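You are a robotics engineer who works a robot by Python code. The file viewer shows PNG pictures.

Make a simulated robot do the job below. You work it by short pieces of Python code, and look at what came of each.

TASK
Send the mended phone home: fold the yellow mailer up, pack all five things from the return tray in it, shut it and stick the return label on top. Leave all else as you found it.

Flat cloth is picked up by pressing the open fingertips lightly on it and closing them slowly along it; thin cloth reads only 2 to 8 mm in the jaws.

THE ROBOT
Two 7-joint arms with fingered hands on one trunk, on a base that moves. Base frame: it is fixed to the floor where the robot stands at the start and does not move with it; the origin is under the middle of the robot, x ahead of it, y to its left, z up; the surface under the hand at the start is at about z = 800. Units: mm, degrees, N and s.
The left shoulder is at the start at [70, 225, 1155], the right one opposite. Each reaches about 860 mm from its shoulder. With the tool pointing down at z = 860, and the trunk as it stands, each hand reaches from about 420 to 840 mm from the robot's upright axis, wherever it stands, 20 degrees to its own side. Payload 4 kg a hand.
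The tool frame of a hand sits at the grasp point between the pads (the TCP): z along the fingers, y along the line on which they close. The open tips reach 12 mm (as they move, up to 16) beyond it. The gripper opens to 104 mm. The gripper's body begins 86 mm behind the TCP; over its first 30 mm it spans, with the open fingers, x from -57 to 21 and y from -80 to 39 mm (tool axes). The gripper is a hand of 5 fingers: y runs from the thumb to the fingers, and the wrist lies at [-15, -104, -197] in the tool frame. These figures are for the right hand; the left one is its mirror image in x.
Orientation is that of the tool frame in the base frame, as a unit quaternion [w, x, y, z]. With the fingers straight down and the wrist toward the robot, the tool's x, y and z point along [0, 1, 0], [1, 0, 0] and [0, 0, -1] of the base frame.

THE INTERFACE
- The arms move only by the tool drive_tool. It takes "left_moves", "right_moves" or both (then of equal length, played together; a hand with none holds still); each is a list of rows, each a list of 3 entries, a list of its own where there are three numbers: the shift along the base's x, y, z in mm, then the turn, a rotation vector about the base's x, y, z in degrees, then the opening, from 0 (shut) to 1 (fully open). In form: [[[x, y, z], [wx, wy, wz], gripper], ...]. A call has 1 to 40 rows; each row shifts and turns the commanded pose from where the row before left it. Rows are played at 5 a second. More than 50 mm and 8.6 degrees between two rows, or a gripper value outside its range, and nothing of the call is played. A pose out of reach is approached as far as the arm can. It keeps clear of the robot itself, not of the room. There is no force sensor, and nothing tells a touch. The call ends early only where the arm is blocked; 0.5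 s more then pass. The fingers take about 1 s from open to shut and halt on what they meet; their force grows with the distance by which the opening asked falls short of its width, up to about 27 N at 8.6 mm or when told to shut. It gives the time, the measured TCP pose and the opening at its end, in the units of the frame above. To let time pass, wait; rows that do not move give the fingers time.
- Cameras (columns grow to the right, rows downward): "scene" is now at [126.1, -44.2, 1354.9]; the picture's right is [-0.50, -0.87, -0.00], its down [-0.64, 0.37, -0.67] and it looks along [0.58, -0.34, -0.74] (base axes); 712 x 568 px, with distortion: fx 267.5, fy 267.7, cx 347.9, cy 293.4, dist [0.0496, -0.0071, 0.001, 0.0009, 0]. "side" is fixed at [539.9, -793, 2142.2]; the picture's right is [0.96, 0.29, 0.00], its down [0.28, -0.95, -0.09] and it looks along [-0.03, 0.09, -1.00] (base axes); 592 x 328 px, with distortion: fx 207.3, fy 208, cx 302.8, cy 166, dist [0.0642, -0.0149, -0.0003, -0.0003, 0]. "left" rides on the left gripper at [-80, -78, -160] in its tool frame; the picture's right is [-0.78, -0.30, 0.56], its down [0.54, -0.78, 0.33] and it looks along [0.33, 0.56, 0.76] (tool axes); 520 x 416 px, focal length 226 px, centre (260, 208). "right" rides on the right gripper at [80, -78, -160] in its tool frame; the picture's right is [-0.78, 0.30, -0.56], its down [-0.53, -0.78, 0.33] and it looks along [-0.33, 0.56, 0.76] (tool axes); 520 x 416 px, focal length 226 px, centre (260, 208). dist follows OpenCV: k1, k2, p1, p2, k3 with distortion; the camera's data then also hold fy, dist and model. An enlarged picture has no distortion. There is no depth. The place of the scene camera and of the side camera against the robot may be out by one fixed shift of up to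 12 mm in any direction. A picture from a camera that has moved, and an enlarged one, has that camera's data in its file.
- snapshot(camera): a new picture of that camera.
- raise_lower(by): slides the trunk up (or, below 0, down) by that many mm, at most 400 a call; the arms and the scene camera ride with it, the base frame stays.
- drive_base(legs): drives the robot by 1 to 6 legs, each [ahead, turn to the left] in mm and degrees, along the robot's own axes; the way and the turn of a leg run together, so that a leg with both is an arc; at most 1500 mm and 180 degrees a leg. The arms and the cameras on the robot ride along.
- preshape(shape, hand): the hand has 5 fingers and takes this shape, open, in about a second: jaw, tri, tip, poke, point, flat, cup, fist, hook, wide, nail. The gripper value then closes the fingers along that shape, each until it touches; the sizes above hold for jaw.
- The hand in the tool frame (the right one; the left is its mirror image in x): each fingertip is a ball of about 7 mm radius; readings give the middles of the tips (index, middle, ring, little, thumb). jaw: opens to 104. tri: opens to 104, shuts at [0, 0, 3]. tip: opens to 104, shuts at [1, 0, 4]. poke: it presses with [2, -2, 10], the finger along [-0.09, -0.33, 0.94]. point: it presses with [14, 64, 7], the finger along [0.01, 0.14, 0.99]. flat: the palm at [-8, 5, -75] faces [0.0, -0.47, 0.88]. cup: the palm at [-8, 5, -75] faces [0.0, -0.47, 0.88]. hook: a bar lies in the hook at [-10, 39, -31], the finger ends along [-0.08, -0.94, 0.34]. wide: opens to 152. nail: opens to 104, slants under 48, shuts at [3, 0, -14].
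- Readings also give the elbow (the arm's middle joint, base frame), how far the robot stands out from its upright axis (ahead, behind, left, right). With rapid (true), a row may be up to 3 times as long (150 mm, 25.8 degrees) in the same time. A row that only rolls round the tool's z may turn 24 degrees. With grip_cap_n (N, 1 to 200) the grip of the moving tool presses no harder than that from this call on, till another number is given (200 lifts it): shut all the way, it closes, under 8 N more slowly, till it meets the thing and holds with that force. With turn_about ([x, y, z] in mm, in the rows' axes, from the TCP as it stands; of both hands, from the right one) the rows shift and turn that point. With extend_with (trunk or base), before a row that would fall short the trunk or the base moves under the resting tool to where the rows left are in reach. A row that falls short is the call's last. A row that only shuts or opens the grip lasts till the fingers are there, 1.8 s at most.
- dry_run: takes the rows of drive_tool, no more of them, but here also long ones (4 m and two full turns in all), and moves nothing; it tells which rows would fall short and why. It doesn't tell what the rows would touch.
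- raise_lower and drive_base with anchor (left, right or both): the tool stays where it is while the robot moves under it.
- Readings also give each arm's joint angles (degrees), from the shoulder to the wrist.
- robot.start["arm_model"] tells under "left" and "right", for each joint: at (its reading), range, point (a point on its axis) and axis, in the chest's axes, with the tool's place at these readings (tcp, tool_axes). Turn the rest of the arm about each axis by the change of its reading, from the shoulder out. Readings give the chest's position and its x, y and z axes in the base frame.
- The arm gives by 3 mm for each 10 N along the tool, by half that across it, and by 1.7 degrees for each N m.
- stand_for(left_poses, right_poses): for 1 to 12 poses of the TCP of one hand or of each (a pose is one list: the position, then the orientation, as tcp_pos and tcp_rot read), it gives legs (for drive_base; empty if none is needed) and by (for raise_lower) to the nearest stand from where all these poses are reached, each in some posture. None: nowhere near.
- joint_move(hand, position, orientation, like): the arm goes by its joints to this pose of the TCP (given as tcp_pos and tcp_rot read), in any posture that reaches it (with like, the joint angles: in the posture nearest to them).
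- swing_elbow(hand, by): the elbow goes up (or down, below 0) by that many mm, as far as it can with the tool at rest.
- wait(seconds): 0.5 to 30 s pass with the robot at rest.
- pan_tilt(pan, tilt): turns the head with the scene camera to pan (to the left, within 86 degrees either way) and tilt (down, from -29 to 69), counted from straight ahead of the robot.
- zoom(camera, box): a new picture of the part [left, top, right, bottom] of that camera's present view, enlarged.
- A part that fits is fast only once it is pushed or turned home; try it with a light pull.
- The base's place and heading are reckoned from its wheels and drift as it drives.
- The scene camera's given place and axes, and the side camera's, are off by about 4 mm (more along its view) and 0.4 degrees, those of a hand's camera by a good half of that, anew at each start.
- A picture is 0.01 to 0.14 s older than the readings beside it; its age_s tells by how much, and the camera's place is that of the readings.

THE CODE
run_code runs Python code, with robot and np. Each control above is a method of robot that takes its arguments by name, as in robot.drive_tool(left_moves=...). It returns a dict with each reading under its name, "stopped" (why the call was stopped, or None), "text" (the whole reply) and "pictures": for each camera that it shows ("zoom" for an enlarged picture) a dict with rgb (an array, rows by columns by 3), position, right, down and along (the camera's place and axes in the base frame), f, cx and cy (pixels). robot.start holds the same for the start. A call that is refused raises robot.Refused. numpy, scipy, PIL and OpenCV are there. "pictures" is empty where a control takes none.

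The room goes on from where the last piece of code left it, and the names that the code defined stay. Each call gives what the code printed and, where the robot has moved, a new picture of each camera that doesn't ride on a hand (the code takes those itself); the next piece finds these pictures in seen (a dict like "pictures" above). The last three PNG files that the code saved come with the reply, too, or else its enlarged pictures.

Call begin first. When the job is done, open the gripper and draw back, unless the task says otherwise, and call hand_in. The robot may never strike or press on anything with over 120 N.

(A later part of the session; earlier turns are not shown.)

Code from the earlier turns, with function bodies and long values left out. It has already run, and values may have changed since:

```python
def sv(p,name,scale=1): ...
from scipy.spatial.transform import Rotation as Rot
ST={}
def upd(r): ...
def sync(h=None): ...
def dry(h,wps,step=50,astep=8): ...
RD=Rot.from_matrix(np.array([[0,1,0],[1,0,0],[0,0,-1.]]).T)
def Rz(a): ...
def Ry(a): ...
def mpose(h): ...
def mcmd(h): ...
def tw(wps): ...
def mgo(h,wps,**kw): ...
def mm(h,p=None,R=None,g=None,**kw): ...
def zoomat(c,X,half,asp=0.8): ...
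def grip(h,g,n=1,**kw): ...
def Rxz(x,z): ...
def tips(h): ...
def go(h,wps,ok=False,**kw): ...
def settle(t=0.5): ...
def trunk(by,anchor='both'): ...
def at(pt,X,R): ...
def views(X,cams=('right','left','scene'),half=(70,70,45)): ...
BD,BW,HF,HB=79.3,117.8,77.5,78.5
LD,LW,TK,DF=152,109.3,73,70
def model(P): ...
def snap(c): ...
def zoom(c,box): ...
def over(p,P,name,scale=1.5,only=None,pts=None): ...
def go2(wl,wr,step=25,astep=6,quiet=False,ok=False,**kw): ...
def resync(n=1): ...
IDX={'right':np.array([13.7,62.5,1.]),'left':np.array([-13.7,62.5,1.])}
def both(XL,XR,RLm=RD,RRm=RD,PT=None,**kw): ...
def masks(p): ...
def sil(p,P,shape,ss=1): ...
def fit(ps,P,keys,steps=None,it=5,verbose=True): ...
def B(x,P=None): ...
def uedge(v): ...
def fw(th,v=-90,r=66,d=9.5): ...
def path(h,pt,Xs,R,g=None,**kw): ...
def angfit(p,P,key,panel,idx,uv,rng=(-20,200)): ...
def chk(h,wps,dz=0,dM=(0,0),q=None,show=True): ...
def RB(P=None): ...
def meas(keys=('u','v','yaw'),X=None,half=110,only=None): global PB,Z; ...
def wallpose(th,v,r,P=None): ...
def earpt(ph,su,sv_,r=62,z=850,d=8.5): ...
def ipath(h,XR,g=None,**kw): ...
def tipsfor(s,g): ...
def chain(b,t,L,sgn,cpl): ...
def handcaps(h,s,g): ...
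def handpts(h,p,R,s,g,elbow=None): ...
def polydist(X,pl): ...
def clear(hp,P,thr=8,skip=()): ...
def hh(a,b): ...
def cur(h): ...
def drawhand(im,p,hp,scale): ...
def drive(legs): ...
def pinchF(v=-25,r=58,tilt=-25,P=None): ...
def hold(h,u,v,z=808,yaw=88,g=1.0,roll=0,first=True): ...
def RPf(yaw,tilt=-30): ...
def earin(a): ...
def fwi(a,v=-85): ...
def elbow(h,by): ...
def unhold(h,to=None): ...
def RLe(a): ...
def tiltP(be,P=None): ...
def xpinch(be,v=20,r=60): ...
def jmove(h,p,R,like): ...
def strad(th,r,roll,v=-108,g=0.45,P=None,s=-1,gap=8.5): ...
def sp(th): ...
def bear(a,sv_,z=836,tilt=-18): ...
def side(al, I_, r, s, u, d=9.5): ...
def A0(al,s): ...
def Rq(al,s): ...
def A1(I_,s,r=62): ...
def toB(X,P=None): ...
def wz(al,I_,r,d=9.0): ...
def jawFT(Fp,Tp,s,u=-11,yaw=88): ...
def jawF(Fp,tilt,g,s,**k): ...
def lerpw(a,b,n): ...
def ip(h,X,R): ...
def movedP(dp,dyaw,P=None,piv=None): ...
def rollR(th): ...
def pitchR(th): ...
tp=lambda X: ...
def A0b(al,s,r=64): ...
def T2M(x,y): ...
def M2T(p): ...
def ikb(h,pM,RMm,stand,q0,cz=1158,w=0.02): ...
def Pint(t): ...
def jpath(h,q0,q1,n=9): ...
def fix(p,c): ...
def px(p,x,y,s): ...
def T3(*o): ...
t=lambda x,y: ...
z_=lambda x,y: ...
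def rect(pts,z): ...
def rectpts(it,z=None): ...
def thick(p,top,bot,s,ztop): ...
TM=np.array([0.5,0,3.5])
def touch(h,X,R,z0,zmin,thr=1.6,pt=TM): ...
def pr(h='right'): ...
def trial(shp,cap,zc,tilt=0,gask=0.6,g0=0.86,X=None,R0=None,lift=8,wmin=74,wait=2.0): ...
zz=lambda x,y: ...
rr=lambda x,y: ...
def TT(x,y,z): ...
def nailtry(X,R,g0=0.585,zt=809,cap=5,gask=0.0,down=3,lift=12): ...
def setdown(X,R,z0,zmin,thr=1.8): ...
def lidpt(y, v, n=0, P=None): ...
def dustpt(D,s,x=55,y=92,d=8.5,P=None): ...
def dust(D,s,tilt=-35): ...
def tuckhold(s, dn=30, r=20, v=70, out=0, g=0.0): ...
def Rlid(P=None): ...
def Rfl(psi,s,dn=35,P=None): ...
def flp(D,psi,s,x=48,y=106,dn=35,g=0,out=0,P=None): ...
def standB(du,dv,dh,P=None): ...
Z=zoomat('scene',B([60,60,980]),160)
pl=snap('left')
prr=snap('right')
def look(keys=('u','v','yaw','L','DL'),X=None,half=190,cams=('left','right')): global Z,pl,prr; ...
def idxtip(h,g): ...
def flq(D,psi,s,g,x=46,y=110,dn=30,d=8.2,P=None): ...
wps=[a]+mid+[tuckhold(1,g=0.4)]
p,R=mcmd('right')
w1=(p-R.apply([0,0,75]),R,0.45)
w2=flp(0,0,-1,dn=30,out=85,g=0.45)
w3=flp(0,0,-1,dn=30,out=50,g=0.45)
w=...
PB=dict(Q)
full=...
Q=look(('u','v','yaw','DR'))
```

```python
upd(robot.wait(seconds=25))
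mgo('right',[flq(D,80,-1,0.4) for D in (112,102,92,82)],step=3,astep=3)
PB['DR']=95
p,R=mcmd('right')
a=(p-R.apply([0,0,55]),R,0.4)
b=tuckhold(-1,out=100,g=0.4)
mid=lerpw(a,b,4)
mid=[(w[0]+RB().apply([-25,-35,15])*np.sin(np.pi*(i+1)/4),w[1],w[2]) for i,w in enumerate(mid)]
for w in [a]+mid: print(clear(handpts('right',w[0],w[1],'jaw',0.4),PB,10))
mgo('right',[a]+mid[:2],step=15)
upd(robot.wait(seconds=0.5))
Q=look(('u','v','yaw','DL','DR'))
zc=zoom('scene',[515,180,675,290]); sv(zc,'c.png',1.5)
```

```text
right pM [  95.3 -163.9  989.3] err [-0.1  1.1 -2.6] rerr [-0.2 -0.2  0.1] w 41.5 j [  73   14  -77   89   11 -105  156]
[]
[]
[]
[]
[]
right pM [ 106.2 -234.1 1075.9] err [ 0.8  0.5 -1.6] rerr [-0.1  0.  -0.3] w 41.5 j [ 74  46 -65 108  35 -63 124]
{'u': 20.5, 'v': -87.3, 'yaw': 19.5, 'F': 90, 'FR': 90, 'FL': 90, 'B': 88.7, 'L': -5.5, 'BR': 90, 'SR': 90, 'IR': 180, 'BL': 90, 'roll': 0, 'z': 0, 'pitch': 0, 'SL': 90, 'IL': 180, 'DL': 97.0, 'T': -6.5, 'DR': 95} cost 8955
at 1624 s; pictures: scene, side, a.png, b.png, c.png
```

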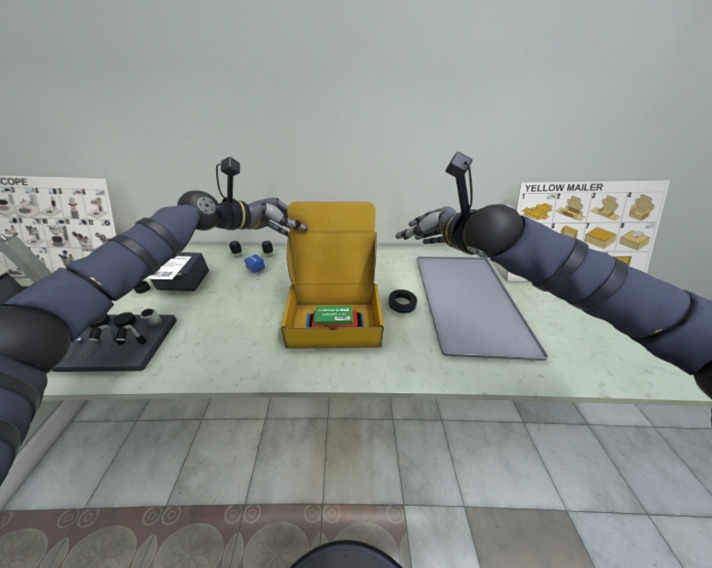

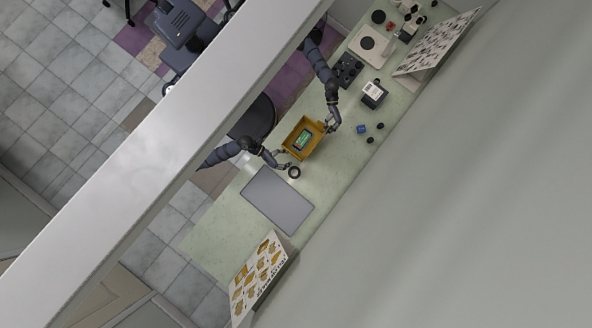

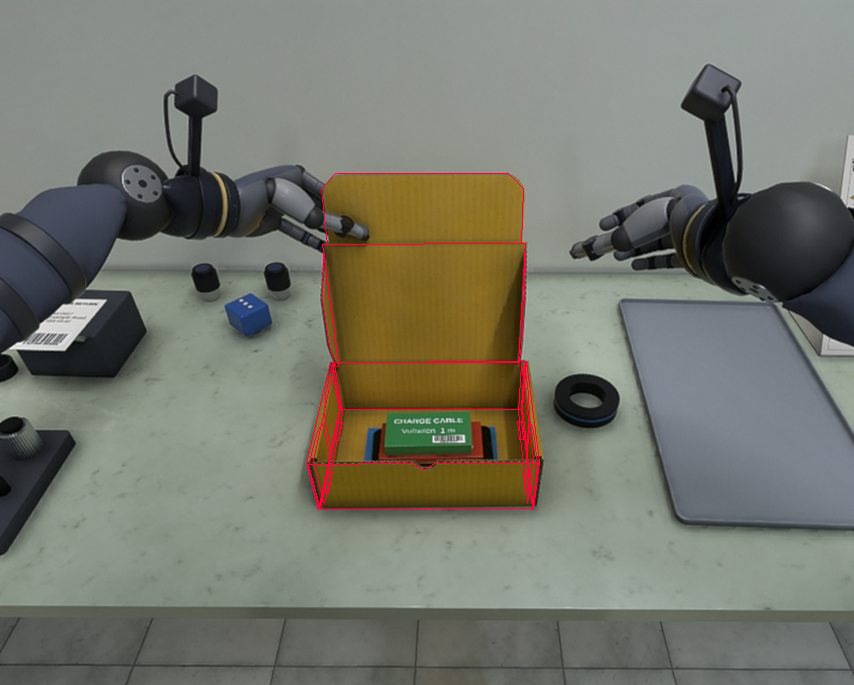

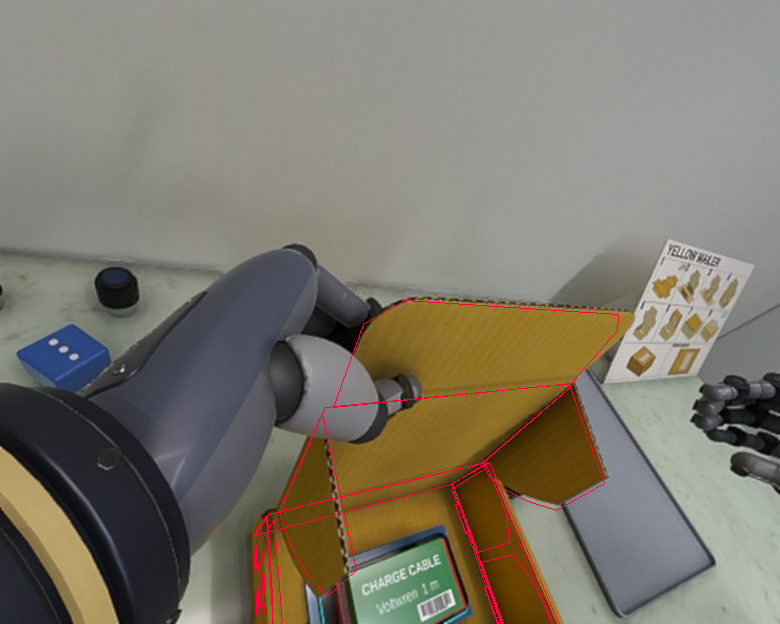

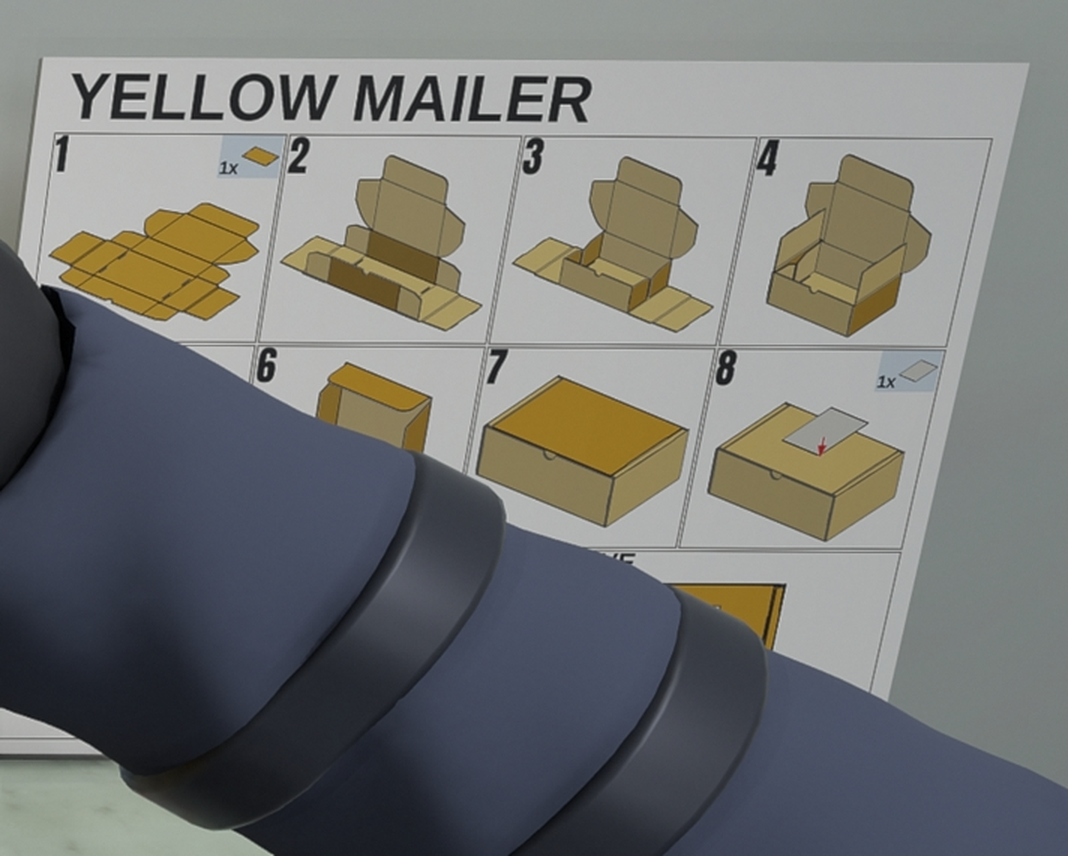

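```python
PB=dict(Q); PB['u']+=1
def tpt(T,r,d=0,v=0,P=None):
    c,s=np.cos(np.radians(T)),np.sin(np.radians(T)); return lidpt(LD+r*c-d*s*(-1),v,-r*s+d*c,P)
def tkp(T,psi,r=52,v=0,g=0,out=0,P=None,yaw=0):
    R=Rlid(P)*Ry(-psi)*RD*Rot.from_rotvec([0,yaw,0],degrees=True); return at(TM,tpt(T,r,0,v,P),R)-R.apply([0,0,out]),R,g
print(toB(np.array([tpt(0,52,8),tpt(90,52,8)]),PB).round(1))
qL=np.array(ST['left_joint angles']); qR=np.array(ST['right_joint angles'])
def Pl(phi,T): return dict(PB,L=180-PB['B']-phi,T=T)
for du in (-635,-570,-520):
    st=standB(du,-27,0); q=qR; o=[]
    for T,psi in [(-5,0),(5,18),(30,38),(60,60),(92,82)]:
        w=tkp(T,psi,v=-10); q,e,pts=ikb('right',w[0],w[1],st,q,1152); o.append((e,int(q[3]),int(q[5]),int(q[6])))
    print(du,'pinch',o,q,pts)
    # backstop
    res=[]
    for vA in (40,70,95):
      for yaw in (-40,-60,-75,-90):
        for tilt in (-10,-30,-50):
          for roll in (0,30,60):
            R=RB()*Rz(yaw)*Ry(tilt)*RD*Rot.from_rotvec([0,0,roll],degrees=True)
            p=at(IDX['left'],B([89,vA,858]),R); hp=handpts('left',p,R,'point',1.0)
            c=[x for ph in (20,42) for x in clear(hp,Pl(ph,90),30) if x[2] not in('index',) or x[1]=='table']
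            m=min([x[0] for x in c]+[30])
            if m>=5:
                q,e,pts=ikb('left',p,R,st,qL,1152)
                if e<1: res.append((m,vA,yaw,tilt,roll,tuple(q),min(c)[1:] if c else None))
    for r_ in sorted(res,reverse=True)[:6]: print('   ',r_)
```

```text
[[ 113.2   -0.  1081.1]
 [  48.4    0.  1044.5]]
-635 pinch [(7.3, 7, -75, 25), (0.0, 57, -79, 48), (0.0, 83, -78, 64), (0.0, 95, -76, 80), (0.0, 89, -78, 101)] [ 66  15 -89  89 -47 -78 101] [[-127. -478. 1022.]
 [-134. -169.  985.]]
-570 pinch [(0.0, 51, -89, 46), (0.0, 77, -86, 62), (0.0, 98, -86, 77), (0.0, 108, -90, 91), (0.0, 102, -96, 104)] [  76   16 -105  102  -39  -96  104] [[ -49. -456. 1070.]
 [-134. -169.  985.]]
-520 pinch [(0.0, 69, -94, 57), (0.0, 90, -91, 70), (0.0, 108, -93, 83), (0.0, 117, -100, 95), (0.0, 111, -108, 105)] [  82   13 -113  111  -35 -108  105] [[   2. -425. 1097.]
 [-134. -169.  985.]]
at 1624 s; pictures: none, as the robot has not moved
```

```python
res=[]
for shp,g in (('point',1.0),('poke',1.0),('jaw',1.0),('tip',1.0),('flat',1.0)):
  tp=tipsfor(shp,g)[0].copy(); tp[0]*=-1
  for vA in (50,75,95):
      for yaw in (-45,-60,-75,-90,-105):
        for tilt in (10,-10,-30,-50):
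          for roll in (-20,0,25,50,75):
            R=RB()*Rz(yaw)*Ry(tilt)*RD*Rot.from_rotvec([0,0,roll],degrees=True)
            p=at(tp,B([90,vA,860]),R); hp=handpts('left',p,R,shp,g)
            c=[(x[0]+(5 if x[2].startswith('index') else 0),)+x[1:] for ph in (20,42) for x in clear(hp,Pl(ph,90),20) if x[2]!='index']
            m=min([x[0] for x in c]+[20])
            if m>=4:
                wr=toB(p+R.apply([15,-104,-197]),PB)
                res.append((m,shp,vA,yaw,tilt,roll,tuple(wr.round()),min(c)[1:] if c else None,p,R))
print(len(res))
st=standB(-570,-27,0)
ok=[]
for r_ in res:
    wr=np.array(r_[6]); d=np.linalg.norm(wr-[-500,198,1152])
    if d<625:
        q,e,pts=ikb('left',r_[8],r_[9],st,qL,1152)
        if e<1: ok.append(r_[:8]+(round(d),tuple(q)))
for x in sorted(ok,key=lambda x:-x[0])[:30]: print(x)
```

```text
419
(6, 'jaw', 50, -60, 10, 25, (np.float64(115.0), np.float64(182.0), np.float64(1081.0)), ('B', 'indexM'), 619, (np.int64(79), np.int64(17), np.int64(-76), np.int64(38), np.int64(102), np.int64(-80), np.int64(-66)))
(6, 'jaw', 75, -60, 10, 25, (np.float64(115.0), np.float64(207.0), np.float64(1081.0)), ('B', 'indexM'), 619, (np.int64(79), np.int64(19), np.int64(-75), np.int64(38), np.int64(102), np.int64(-81), np.int64(-68)))
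(6, 'jaw', 95, -60, 10, 25, (np.float64(115.0), np.float64(227.0), np.float64(1081.0)), ('B', 'indexM'), 620, (np.int64(79), np.int64(21), np.int64(-75), np.int64(37), np.int64(103), np.int64(-82), np.int64(-70)))
(5, 'jaw', 50, -45, 10, 25, (np.float64(80.0), np.float64(184.0), np.float64(1081.0)), ('B', 'indexM'), 584, (np.int64(78), np.int64(26), np.int64(-79), np.int64(56), np.int64(100), np.int64(-70), np.int64(-43)))
(5, 'jaw', 50, -105, -10, -20, (np.float64(105.0), np.float64(245.0), np.float64(1029.0)), ('B', 'indexM'), 619, (np.int64(71), np.int64(21), np.int64(-64), np.int64(38), np.int64(110), np.int64(-77), np.int64(-77)))
(5, 'jaw', 75, -45, 10, 25, (np.float64(80.0), np.float64(209.0), np.float64(1081.0)), ('B', 'indexM'), 584, (np.int64(78), np.int64(28), np.int64(-78), np.int64(56), np.int64(100), np.int64(-71), np.int64(-45)))
(5, 'jaw', 75, -105, -10, -20, (np.float64(105.0), np.float64(270.0), np.float64(1029.0)), ('B', 'indexM'), 622, (np.int64(71), np.int64(23), np.int64(-63), np.int64(36), np.int64(111), np.int64(-79), np.int64(-80)))
(5, 'jaw', 95, -45, 10, 25, (np.float64(80.0), np.float64(229.0), np.float64(1081.0)), ('B', 'indexM'), 585, (np.int64(77), np.int64(30), np.int64(-77), np.int64(56), np.int64(101), np.int64(-72), np.int64(-47)))
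(5, 'jaw', 95, -105, -10, -20, (np.float64(105.0), np.float64(290.0), np.float64(1029.0)), ('B', 'indexM'), 624, (np.int64(71), np.int64(24), np.int64(-63), np.int64(34), np.int64(111), np.int64(-81), np.int64(-82)))
(5, 'tip', 50, -60, 10, 25, (np.float64(110.0), np.float64(182.0), np.float64(1082.0)), ('B', 'indexM'), 614, (np.int64(79), np.int64(18), np.int64(-76), np.int64(41), np.int64(102), np.int64(-80), np.int64(-64)))
(5, 'tip', 75, -60, 10, 25, (np.float64(110.0), np.float64(207.0), np.float64(1082.0)), ('B', 'indexM'), 614, (np.int64(79), np.int64(20), np.int64(-76), np.int64(41), np.int64(102), np.int64(-81), np.int64(-66)))
(5, 'tip', 95, -60, 10, 25, (np.float64(110.0), np.float64(227.0), np.float64(1082.0)), ('B', 'indexM'), 615, (np.int64(79), np.int64(22), np.int64(-75), np.int64(41), np.int64(103), np.int64(-82), np.int64(-68)))
(4, 'jaw', 50, -75, 10, 0, (np.float64(78.0), np.float64(177.0), np.float64(1085.0)), ('B', 'indexM'), 582, (np.int64(79), np.int64(26), np.int64(-80), np.int64(57), np.int64(98), np.int64(-70), np.int64(-47)))
(4, 'jaw', 50, -90, 10, 0, (np.float64(111.0), np.float64(176.0), np.float64(1085.0)), ('B', 'indexM'), 615, (np.int64(79), np.int64(17), np.int64(-77), np.int64(41), np.int64(101), np.int64(-79), np.int64(-70)))
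(4, 'jaw', 75, -75, 10, 0, (np.float64(78.0), np.float64(202.0), np.float64(1085.0)), ('B', 'indexM'), 582, (np.int64(78), np.int64(28), np.int64(-79), np.int64(57), np.int64(99), np.int64(-71), np.int64(-50)))
(4, 'jaw', 75, -90, 10, 0, (np.float64(111.0), np.float64(201.0), np.float64(1085.0)), ('B', 'indexM'), 615, (np.int64(79), np.int64(20), np.int64(-76), np.int64(41), np.int64(101), np.int64(-80), np.int64(-72)))
(4, 'jaw', 95, -75, 10, 0, (np.float64(78.0), np.float64(222.0), np.float64(1085.0)), ('B', 'indexM'), 582, (np.int64(78), np.int64(30), np.int64(-78), np.int64(57), np.int64(99), np.int64(-72), np.int64(-52)))
(4, 'jaw', 95, -90, 10, 0, (np.float64(111.0), np.float64(221.0), np.float64(1085.0)), ('B', 'indexM'), 615, (np.int64(79), np.int64(22), np.int64(-76), np.int64(41), np.int64(102), np.int64(-81), np.int64(-74)))
(4, 'tip', 50, -45, 10, 25, (np.float64(75.0), np.float64(183.0), np.float64(1082.0)), ('B', 'indexM'), 579, (np.int64(78), np.int64(26), np.int64(-79), np.int64(58), np.int64(99), np.int64(-70), np.int64(-42)))
(4, 'tip', 50, -105, -10, -20, (np.float64(100.0), np.float64(245.0), np.float64(1030.0)), ('B', 'indexM'), 614, (np.int64(70), np.int64(23), np.int64(-64), np.int64(41), np.int64(110), np.int64(-76), np.int64(-76)))
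(4, 'tip', 75, -45, 10, 25, (np.float64(75.0), np.float64(208.0), np.float64(1082.0)), ('B', 'indexM'), 579, (np.int64(78), np.int64(29), np.int64(-78), np.int64(58), np.int64(100), np.int64(-71), np.int64(-44)))
(4, 'tip', 75, -105, -10, -20, (np.float64(100.0), np.float64(270.0), np.float64(1030.0)), ('B', 'indexM'), 616, (np.int64(70), np.int64(24), np.int64(-63), np.int64(40), np.int64(111), np.int64(-78), np.int64(-78)))
(4, 'tip', 95, -45, 10, 25, (np.float64(75.0), np.float64(228.0), np.float64(1082.0)), ('B', 'indexM'), 580, (np.int64(77), np.int64(31), np.int64(-78), np.int64(58), np.int64(100), np.int64(-72), np.int64(-46)))
(4, 'tip', 95, -105, -10, -20, (np.float64(100.0), np.float64(290.0), np.float64(1030.0)), ('B', 'indexM'), 619, (np.int64(70), np.int64(25), np.int64(-63), np.int64(38), np.int64(111), np.int64(-80), np.int64(-80)))
at 1624 s; pictures: none, as the robot has not moved
```

```python
def Apose(vA=35,yaw=-45,tilt=10,roll=25,u=89.5,z=860,P=None,shp='tip',g=1.0):
    tp=tipsfor(shp,g)[0].copy(); tp[0]*=-1
    R=RB(P)*Rz(yaw)*Ry(tilt)*RD*Rot.from_rotvec([0,0,roll],degrees=True); return at(tp,B([u,vA,z],P),R),R,g
def Bpose(phi,T,r=48,v=30,d=8.3,yaw=25,tilt=-45):
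    R=RPf(yaw,tilt); return at(IDX['right'],tpt(T,r,d,v,Pl(phi,T)),R),R,None
st=standB(-565,-27,0)
for kw in [dict(),dict(yaw=-45,tilt=0,roll=25),dict(yaw=-45,tilt=15,roll=25),dict(yaw=-55,tilt=10,roll=25),dict(yaw=-45,tilt=10,roll=40),dict(yaw=-30,tilt=10,roll=40),dict(yaw=-30,tilt=20,roll=25)]:
    w=Apose(**kw); q,e,pts=ikb('left',w[0],w[1],st,qL,1152); hp=handpts('left',w[0],w[1],'tip',1.0,pts[0])
    print(kw,e,q,'thumb',toB(w[0]+w[1].apply([0,-60,2.5]),PB).round(),[clear(hp,Pl(ph,90),22)[:5] for ph in (42,)])
wA=Apose(); q,e,pts=ikb('left',wA[0],wA[1],st,qL,1152); hA=handpts('left',wA[0],wA[1],'tip',1.0,pts[0])
for yaw,tilt in [(25,-45),(40,-45),(30,-55)]:
  q=qR
  for phi,T in [(38,68),(36,90),(34,105),(22,105)]:
    w=Bpose(phi,T,yaw=yaw,tilt=tilt); q,e,pts=ikb('right',w[0],w[1],st,q,1152); hp=handpts('right',w[0],w[1],'point',1.0,pts[0])
    print(yaw,tilt,phi,T,e,q,clear(hp,Pl(phi,T),15),hh(hp,hA))
```

```text
{} 0.0 [ 78  26 -80  60  99 -69 -39] thumb [ 51. 146. 880.] [[(-2, 'B', 'indexM'), (-2, 'L', 'indexM'), (0, 'B', 'index'), (1, 'L', 'index'), (9, 'L', 'middleM')]]
{'yaw': -45, 'tilt': 0, 'roll': 25} 0.0 [ 73  32 -77  69  99 -59 -42] thumb [ 50. 147. 861.] [[(-4, 'B', 'indexM'), (-4, 'L', 'indexM'), (-2, 'B', 'index'), (0, 'L', 'index'), (0, 'L', 'middleM')]]
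{'yaw': -45, 'tilt': 15, 'roll': 25} 0.0 [ 80  22 -81  54  99 -74 -39] thumb [ 53. 144. 889.] [[(-1, 'B', 'indexM'), (-1, 'L', 'indexM'), (1, 'B', 'index'), (2, 'L', 'index'), (12, 'B', 'middleP')]]
{'yaw': -55, 'tilt': 10, 'roll': 25} 0.0 [ 78  21 -78  50 101 -75 -54] thumb [ 71. 151. 880.] [[(-1, 'B', 'indexM'), (-1, 'L', 'indexM'), (0, 'B', 'index'), (2, 'L', 'index'), (11, 'L', 'indexP')]]
{'yaw': -45, 'tilt': 10, 'roll': 40} 0.0 [ 78  16 -75  39 103 -81 -64] thumb [ 81. 153. 877.] [[(0, 'B', 'indexM'), (0, 'L', 'indexM'), (1, 'B', 'index'), (2, 'L', 'index'), (12, 'L', 'indexP')]]
{'yaw': -30, 'tilt': 10, 'roll': 40} 0.0 [ 77  26 -78  58 101 -70 -41] thumb [ 51. 146. 877.] [[(-1, 'B', 'indexM'), (-1, 'L', 'indexM'), (0, 'B', 'index'), (2, 'L', 'index'), (9, 'L', 'middleM')]]
{'yaw': -30, 'tilt': 20, 'roll': 25} 0.0 [ 82  23 -85  60  96 -73 -18] thumb [ 28. 130. 898.] [[(-2, 'DL', 'thumbP'), (-2, 'L', 'thumbP'), (0, 'B', 'indexM'), (1, 'B', 'index'), (1, 'L', 'indexM')]]
25 -45 38 68 0.0 [  63   31 -105  132  -29  -80   93] [(-1, 'T', 'index'), (10, 'T', 'indexM'), (12, 'T', 'middleM'), (12, 'T', 'middleP'), (12, 'T', 'ringP'), (13, 'T', 'ringM')] (120, 'index', 'cam')
25 -45 36 90 0.0 [  61   31 -106  129  -32  -78   95] [(0, 'T', 'index'), (12, 'T', 'indexM')] (132, 'index', 'cam')
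25 -45 34 105 0.0 [  61   31 -106  126  -33  -76   97] [(0, 'T', 'index'), (12, 'T', 'indexM')] (136, 'index', 'palm')
25 -45 22 105 0.0 [  57   30 -109  122  -38  -75  100] [(0, 'T', 'index'), (4, 'F', 'index'), (9, 'F', 'indexM'), (12, 'T', 'indexM')] (146, 'index', 'indexP')
40 -45 38 68 0.0 [ 59  43 -96 130 -29 -49  90] [(-1, 'T', 'index'), (3, 'T', 'ringM'), (3, 'T', 'ringP'), (4, 'T', 'middleM'), (4, 'T', 'middleP'), (6, 'T', 'littleM'), (7, 'T', 'little'), (9, 'T', 'indexM'), (10, 'T', 'ring'), (12, 'T', 'littleP')] (120, 'index', 'cam')
40 -45 36 90 0.0 [ 56  43 -96 127 -33 -47  93] [(0, 'T', 'index'), (10, 'T', 'ringM'), (10, 'T', 'ringP'), (11, 'T', 'indexM'), (13, 'T', 'middleM'), (13, 'T', 'middleP')] (132, 'index', 'cam')
40 -45 34 105 0.0 [ 55  42 -96 124 -35 -45  94] [(0, 'T', 'index'), (10, 'T', 'indexM'), (13, 'T', 'ringM'), (13, 'T', 'ringP')] (136, 'index', 'palm')
40 -45 22 105 0.0 [ 51  41 -96 120 -42 -44  98] [(0, 'T', 'index'), (4, 'F', 'index'), (4, 'F', 'ringM'), (4, 'F', 'ringP'), (9, 'F', 'indexM'), (9, 'F', 'middleM'), (9, 'F', 'middleP'), (10, 'F', 'littleM'), (10, 'F', 'littleP'), (10, 'T', 'indexM'), (15, 'T', 'ringP')] (146, 'index', 'indexP')
30 -55 38 68 0.0 [  56   35 -104  126  -48  -68  100] [(-1, 'T', 'index'), (1, 'T', 'ringP'), (2, 'T', 'ringM'), (3, 'T', 'middleP'), (4, 'T', 'middleM'), (8, 'T', 'indexM'), (9, 'T', 'littleM'), (9, 'T', 'littleP'), (13, 'T', 'thumb')] (120, 'index', 'cam')
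30 -55 36 90 0.0 [  55   35 -105  122  -51  -67  103] [(0, 'T', 'index'), (11, 'T', 'indexM'), (12, 'T', 'ringP'), (13, 'T', 'ringM'), (14, 'T', 'middleP'), (15, 'T', 'middleM')] (132, 'index', 'cam')
30 -55 34 105 0.0 [  54   34 -105  119  -53  -66  105] [(0, 'T', 'index'), (12, 'T', 'indexM')] (136, 'index', 'palm')
30 -55 22 105 0.0 [  51   33 -107  115  -57  -66  109] [(0, 'T', 'index'), (4, 'F', 'index'), (7, 'F', 'indexM'), (11, 'F', 'ringP'), (12, 'F', 'ringM'), (12, 'T', 'indexM'), (15, 'F', 'middleP')] (146, 'index', 'indexP')
at 1624 s; pictures: none, as the robot has not moved
```

```python
r=upd(robot.drive_base(legs=[[70,0]],anchor='both')); print(r['stopped'],ST['robot x, y, heading'])
upd(robot.wait(seconds=1)); sync()
p,R=mcmd('right')
w=tkp(-6,3,v=-15,out=50,g=0.4)
wps=lerpw((p,R,0.4),w,4); wps=[(x[0]+np.array([0,0,35])*np.sin(np.pi*(i+1)/4)+RB().apply([-20,0,0])*np.sin(np.pi*(i+1)/4),x[1],x[2]) for i,x in enumerate(wps)]
chk('right',wps)
for x in wps: print(clear(handpts('right',x[0],x[1],'jaw',0.4),PB,15),hh(handpts('right',x[0],x[1],'jaw',0.4),handpts('left',*mpose('left'),'jaw',0)))
dry('right',tw(wps))
```

```text
None [-76.6, -338.8, -21.1]
right [ 100. -196. 1116.] [ 85  43 -65 114  49 -79 110] 0.0 elbow [ -52. -610. 1136.] wrist [ -31. -320. 1247.]
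right [ 102. -156. 1140.] [ 93  31 -67  99  59 -85  91] 0.0 elbow [ -35. -545. 1177.] wrist [  -9. -263. 1303.]
right [ 114. -111. 1145.] [ 99  18 -71  79  63 -88  71] 0.0 elbow [ -35. -470. 1208.] wrist [  21. -191. 1332.]
right [ 134.  -64. 1135.] [103   1 -74  51  65 -88  47] 0.0 elbow [ -61. -377. 1231.] wrist [  53. -108. 1338.]
[] (195, 'thumb', 'thumb')
[] (171, 'index', 'index')
[] (134, 'index', 'index')
[] (97, 'index', 'index')
every row is in reach
right fingertips at the last pose, as now bent (base frame): [[590.0, -568.0, 1128.0], [584.0, -584.0, 1128.0], [578.0, -600.0, 1131.0], [576.0, -614.0, 1144.0], [534.0, -554.0, 1133.0]]
at 1628 s; pictures: scene, side
```

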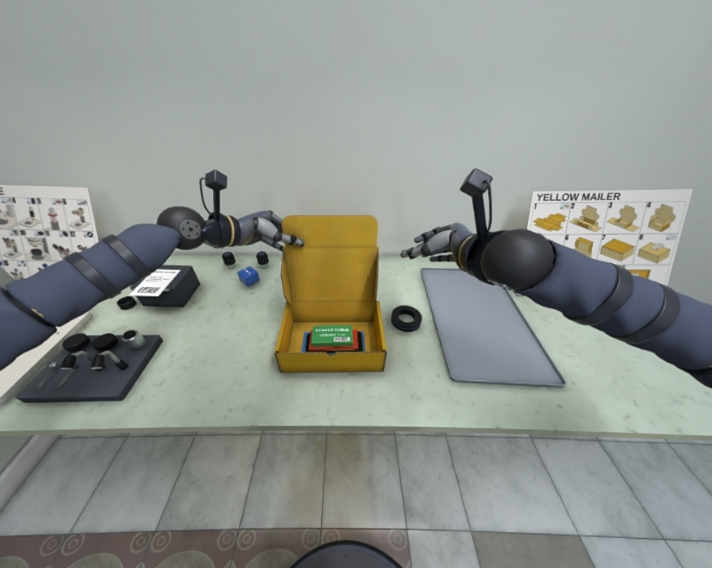

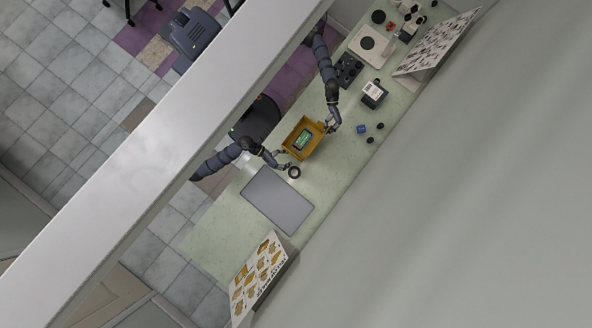

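```python
grip('left',0.4,4)
p,R=mcmd('left'); mm('left',p-R.apply([0,0,75])+[0,0,-10],R,0.4,step=15)
mgo('right',wps,step=20)
upd(robot.wait(seconds=0.5))
Q=look(('u','v','yaw','L','T','DL','DR'),half=210)
```

```text
left pM [  73.4   76.5 1077.3] err [-0.8  0.1  0.7] rerr [0.  0.1 0.1] w 40.9 j [ 74  52 -63  84 106 -40  42]
right pM [ 134.8  -63.9 1132.8] err [ 0.5 -0.  -1.7] rerr [-0.2  0.1 -0. ] w 41.5 j [104   1 -76  51  67 -88  47]
{'u': 21.2, 'v': -85.8, 'yaw': 19.2, 'F': 90, 'FR': 90, 'FL': 90, 'B': 88.7, 'L': -5.5, 'BR': 90, 'SR': 90, 'IR': 180, 'BL': 90, 'roll': 0, 'z': 0, 'pitch': 0, 'SL': 90, 'IL': 180, 'DL': 95.0, 'T': 7.5, 'DR': 95} cost 5275
at 1635 s; pictures: scene, side, a.png, b.png, c.png
```

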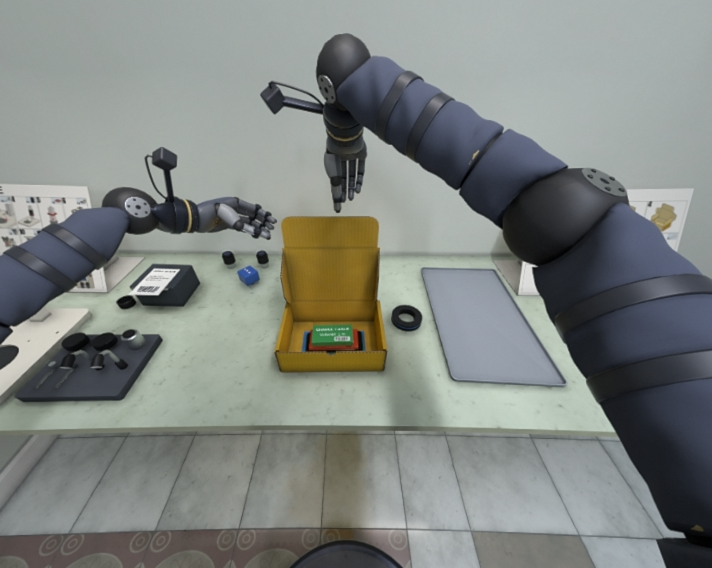

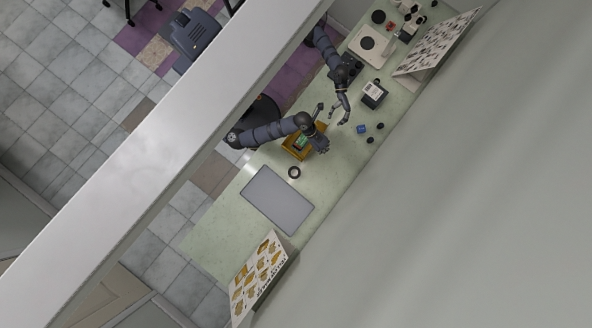

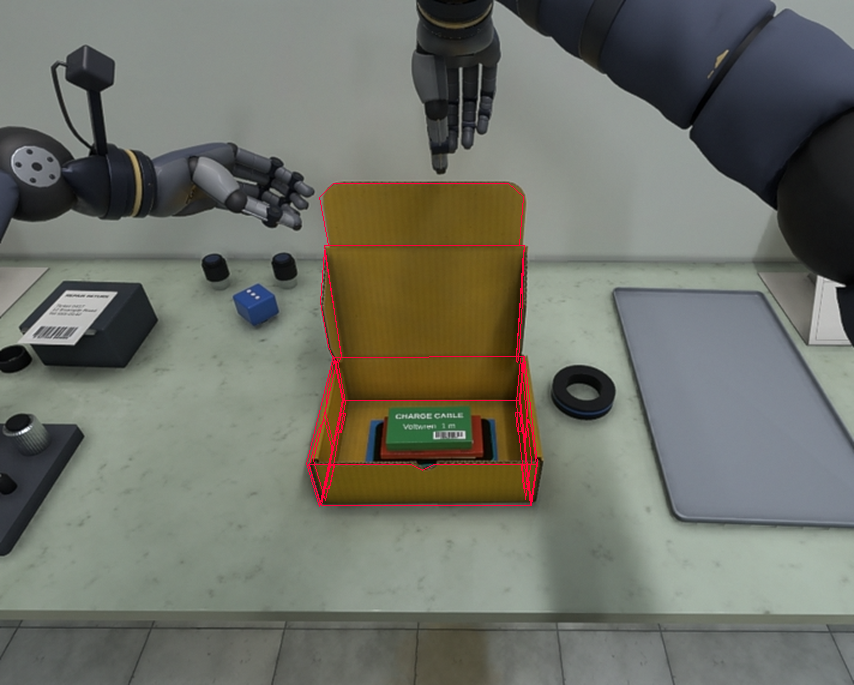

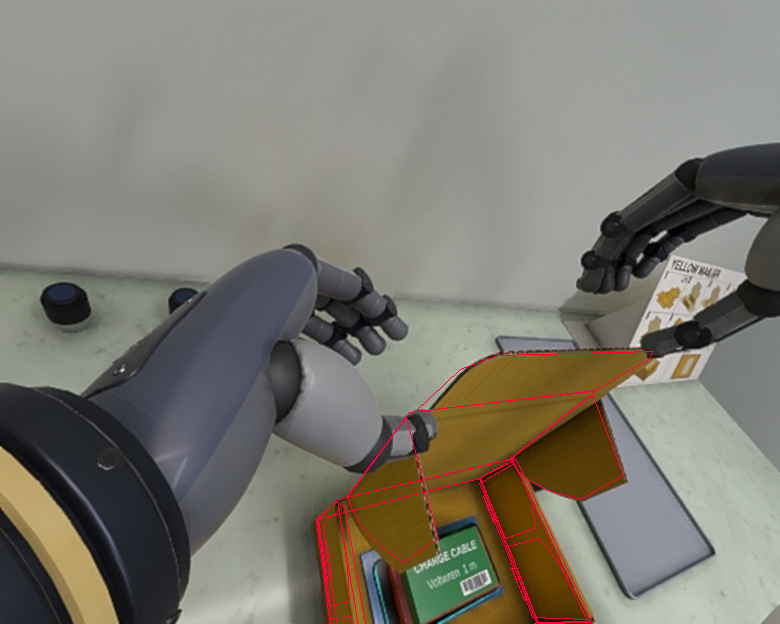

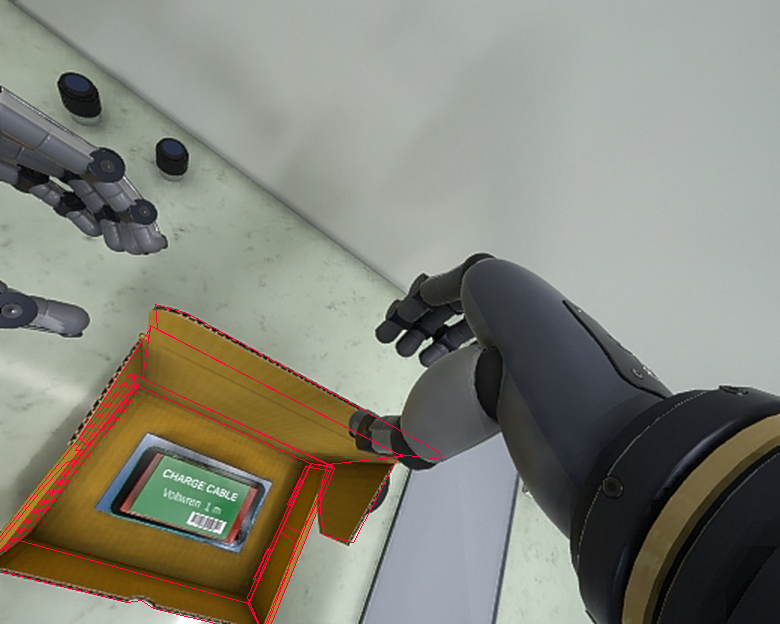

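```python
PB=dict(Q); PB['u']+=1
p,R=mcmd('left'); mm('left',p+RB().apply([-10,35,-15]),R,0.4,step=15,quiet=True)
sync('right')
mgo('right',[tkp(7,8,v=0,out=40,g=0.4),tkp(7,8,v=0,g=0.4)],step=10)
grip('right',0,2,grip_cap_n=27); pr('right')
tpath=[tkp(T,psi) for T,psi in [(11,18),(18,27),(27,36),(36,43),(45,50),(55,58),(65,65),(75,72),(84,78),(92,84)]]
dry('right',tw(tpath))
mgo('right',tpath[:5],step=3,astep=3)
upd(robot.wait(seconds=0.5)); pr('right')
PB['T']=42; Q=look(('u','v','yaw','L','T'),half=210)
```

```text
right pM [ 115.9  -52.5 1087. ] err [0.1 1.3 1.1] rerr [-0.1  0.1  0. ] w 41.5 j [100   5 -80  66  61 -84  59]
w 0.0 err [-0.1  0.9  0.9] tips [[117.2, -47.1, 1083.2], [107.6, -56.0, 1083.2]]
every row is in reach
right fingertips at the last pose, as now bent (base frame): [[509.0, -520.0, 1039.0], [501.0, -535.0, 1040.0], [494.0, -551.0, 1041.0], [477.0, -560.0, 1044.0], [503.0, -524.0, 1028.0]]
right pM [  80.9  -64.6 1080.7] err [-2.4  0.5  6.9] rerr [-0.3 -0.   0.5] w 0.0 j [ 96  15 -96 104  15 -88  95]
w 0.0 err [-2.3  0.5  6.8] tips [[84.3, -55.7, 1080.1], [76.3, -65.1, 1073.1]]
{'u': 16.2, 'v': -79.8, 'yaw': 14.5, 'F': 90, 'FR': 90, 'FL': 90, 'B': 88.7, 'L': -5.0, 'BR': 90, 'SR': 90, 'IR': 180, 'BL': 90, 'roll': 0, 'z': 0, 'pitch': 0, 'SL': 90, 'IL': 180, 'DL': 95.0, 'T': 34.5, 'DR': 95} cost 4354
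at 1644 s; pictures: scene, side, a.png, b.png, c.png
```

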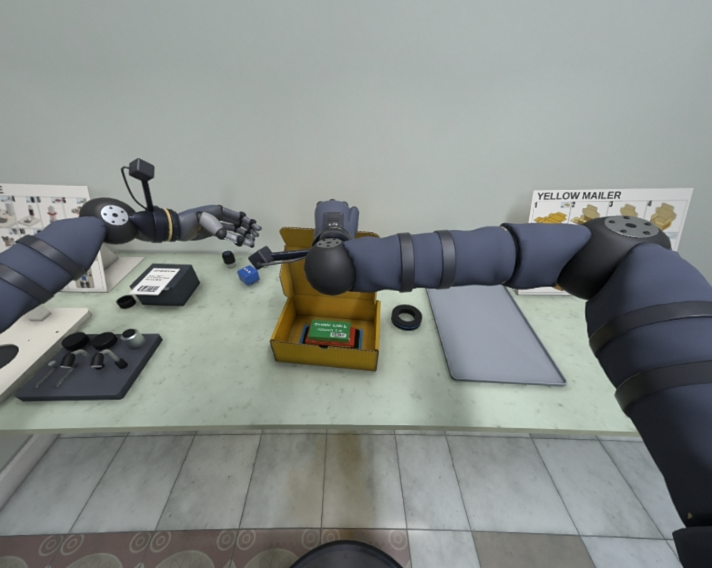

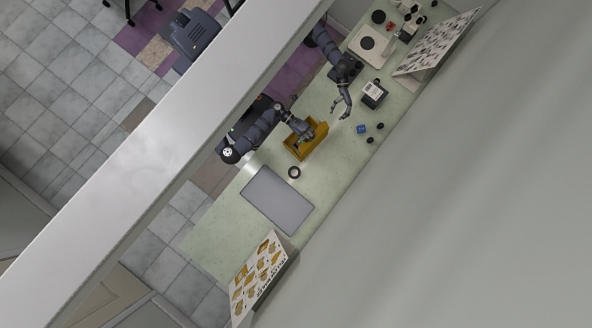

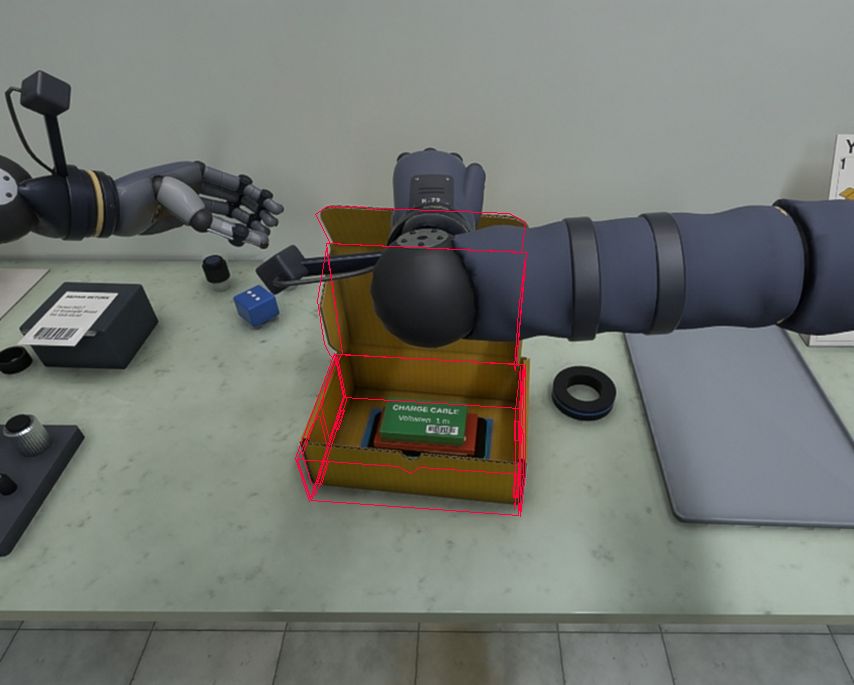

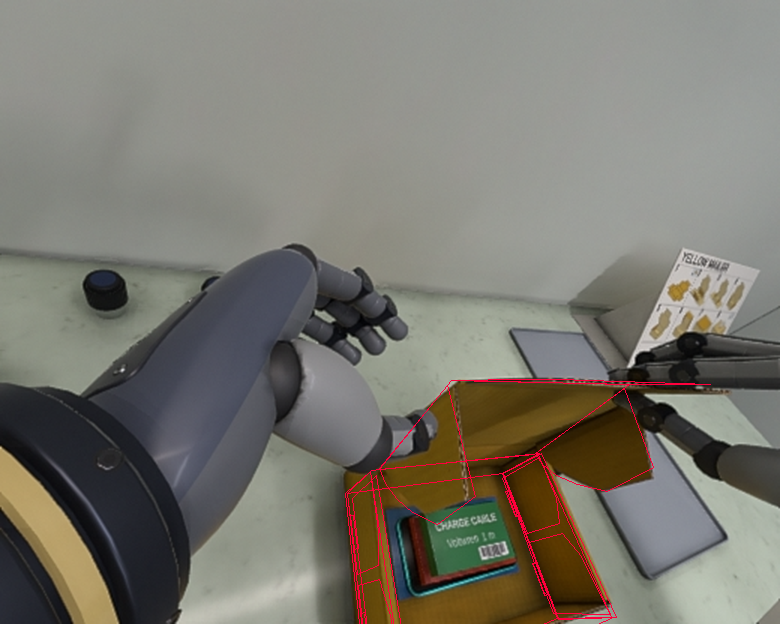

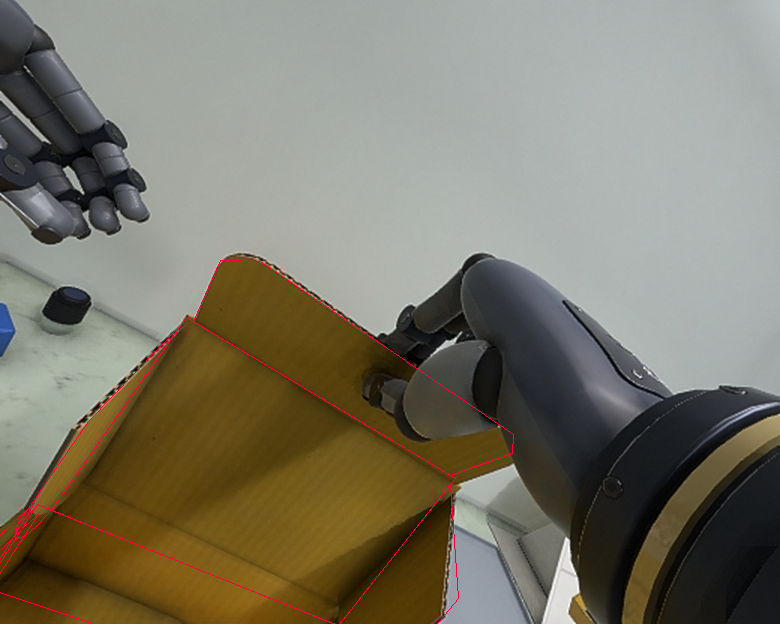

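```python
best=None
for pit in (3,6,9):
    Q0=dict(Q,pitch=pit,z=BD*np.sin(np.radians(pit)),u=Q['u']+5,L=Q['L']+pit,T=38)
    Q1=fit([Z,pl,prr],Q0,['u','v','yaw','pitch','z','L','T'])
over(Z,Q1,'a.png',1.2); over(pl,Q1,'b.png'); over(prr,Q1,'c.png')
print(toB(tips('right'),Q1).round(1))
```

```text
{'u': 19.2, 'v': -78.8, 'yaw': 14.1, 'F': 90, 'FR': 90, 'FL': 90, 'B': 88.7, 'L': -2.0, 'BR': 90, 'SR': 90, 'IR': 180, 'BL': 90, 'roll': 0, 'z': np.float64(2.2), 'pitch': 0.8, 'SL': 90, 'IL': 180, 'DL': 95.0, 'T': 34.0, 'DR': 95} cost 4009
{'u': 16.5, 'v': -79.3, 'yaw': 13.9, 'F': 90, 'FR': 90, 'FL': 90, 'B': 88.7, 'L': 1.5, 'BR': 90, 'SR': 90, 'IR': 180, 'BL': 90, 'roll': 0, 'z': np.float64(4.0), 'pitch': 3.7, 'SL': 90, 'IL': 180, 'DL': 95.0, 'T': 30.5, 'DR': 95} cost 4098
{'u': 12.2, 'v': -79.3, 'yaw': 13.6, 'F': 90, 'FR': 90, 'FL': 90, 'B': 88.7, 'L': 4.0, 'BR': 90, 'SR': 90, 'IR': 180, 'BL': 90, 'roll': 0, 'z': np.float64(10.4), 'pitch': 6.8, 'SL': 90, 'IL': 180, 'DL': 95.0, 'T': 34.0, 'DR': 95} cost 4790
[[  75.6    6.  1080.1]
 [  76.8  -12.4 1081.6]
 [  75.9  -29.1 1083.3]
 [  69.7  -43.7 1092.7]
 [  65.6   -1.2 1073.1]]
at 1644 s; pictures: a.png, b.png, c.png
```

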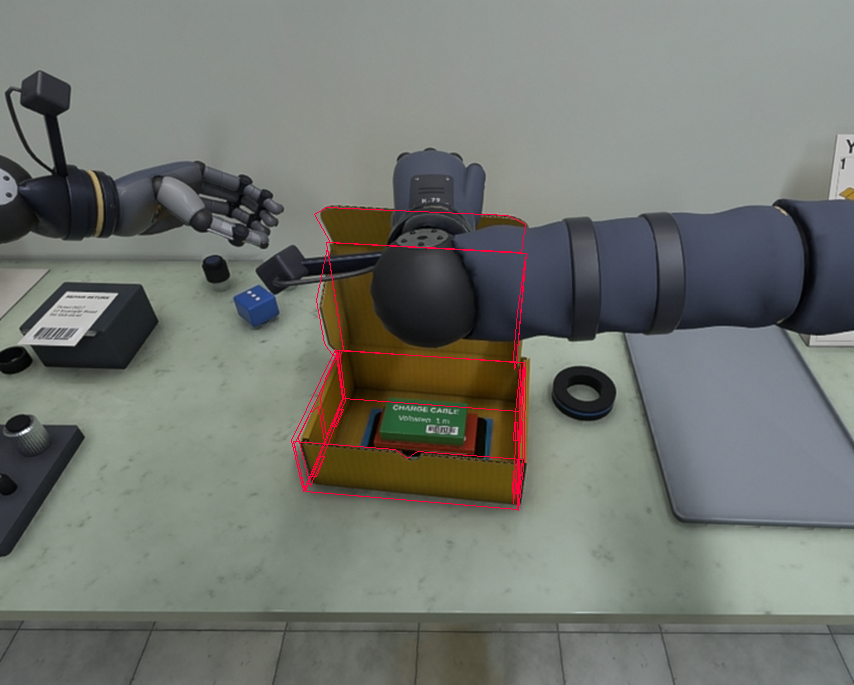

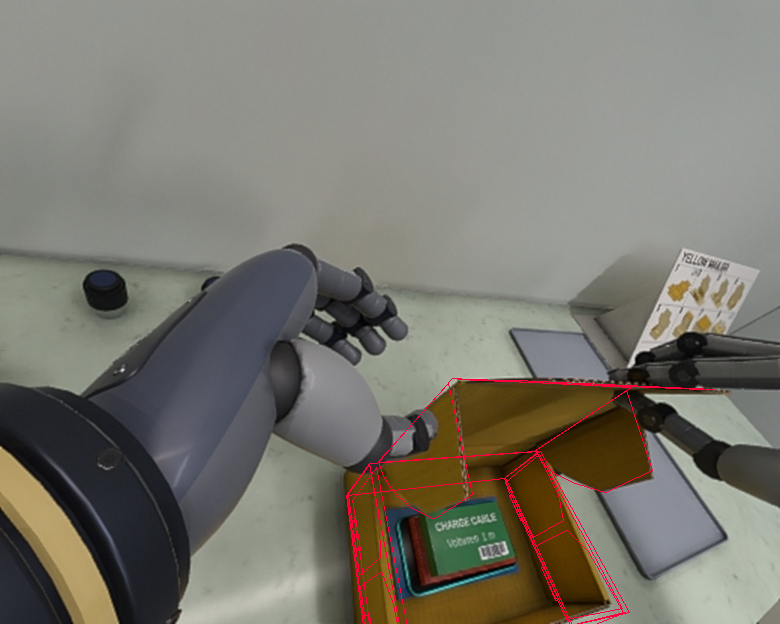

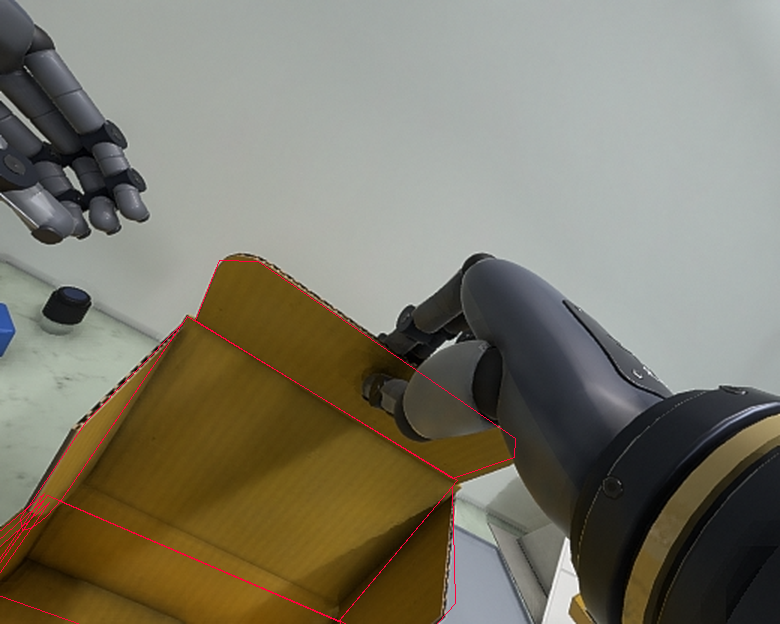

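```python
for u0,L0 in ((30,0),(36,4)):
    Q0=dict(Q,u=u0,L=L0,T=30)
    Q2=fit([Z,pl,prr],Q0,['u','v','yaw','L','T','B'])
Zb=zoomat('scene',B([0,0,850]),130)
Q3=fit([Zb],Q2,['u','v','yaw','pitch','z'])
over(Zb,Q2,'a.png',1.4,only=['base','F','SL','SR','B']); over(pl,Q2,'b.png'); over(prr,Q2,'c.png')
```

```text
{'u': 25.5, 'v': -76.3, 'yaw': 13.2, 'F': 90, 'FR': 90, 'FL': 90, 'B': 88.7, 'L': 0, 'BR': 90, 'SR': 90, 'IR': 180, 'BL': 90, 'roll': 0, 'z': 0, 'pitch': 0, 'SL': 90, 'IL': 180, 'DL': 95.0, 'T': 30, 'DR': 95} cost 3589
{'u': 32.0, 'v': -75.0, 'yaw': 13.8, 'F': 90, 'FR': 90, 'FL': 90, 'B': 88.7, 'L': 4, 'BR': 90, 'SR': 90, 'IR': 180, 'BL': 90, 'roll': 0, 'z': 0, 'pitch': 0, 'SL': 90, 'IL': 180, 'DL': 95.0, 'T': 22.0, 'DR': 95} cost 3724
{'u': 33.8, 'v': -77.5, 'yaw': 11.5, 'F': 90, 'FR': 90, 'FL': 90, 'B': 88.7, 'L': 4, 'BR': 90, 'SR': 90, 'IR': 180, 'BL': 90, 'roll': 0, 'z': 1.5, 'pitch': -1.3, 'SL': 90, 'IL': 180, 'DL': 95.0, 'T': 22.0, 'DR': 95} cost 1286
at 1644 s; pictures: a.png, b.png, c.png
```

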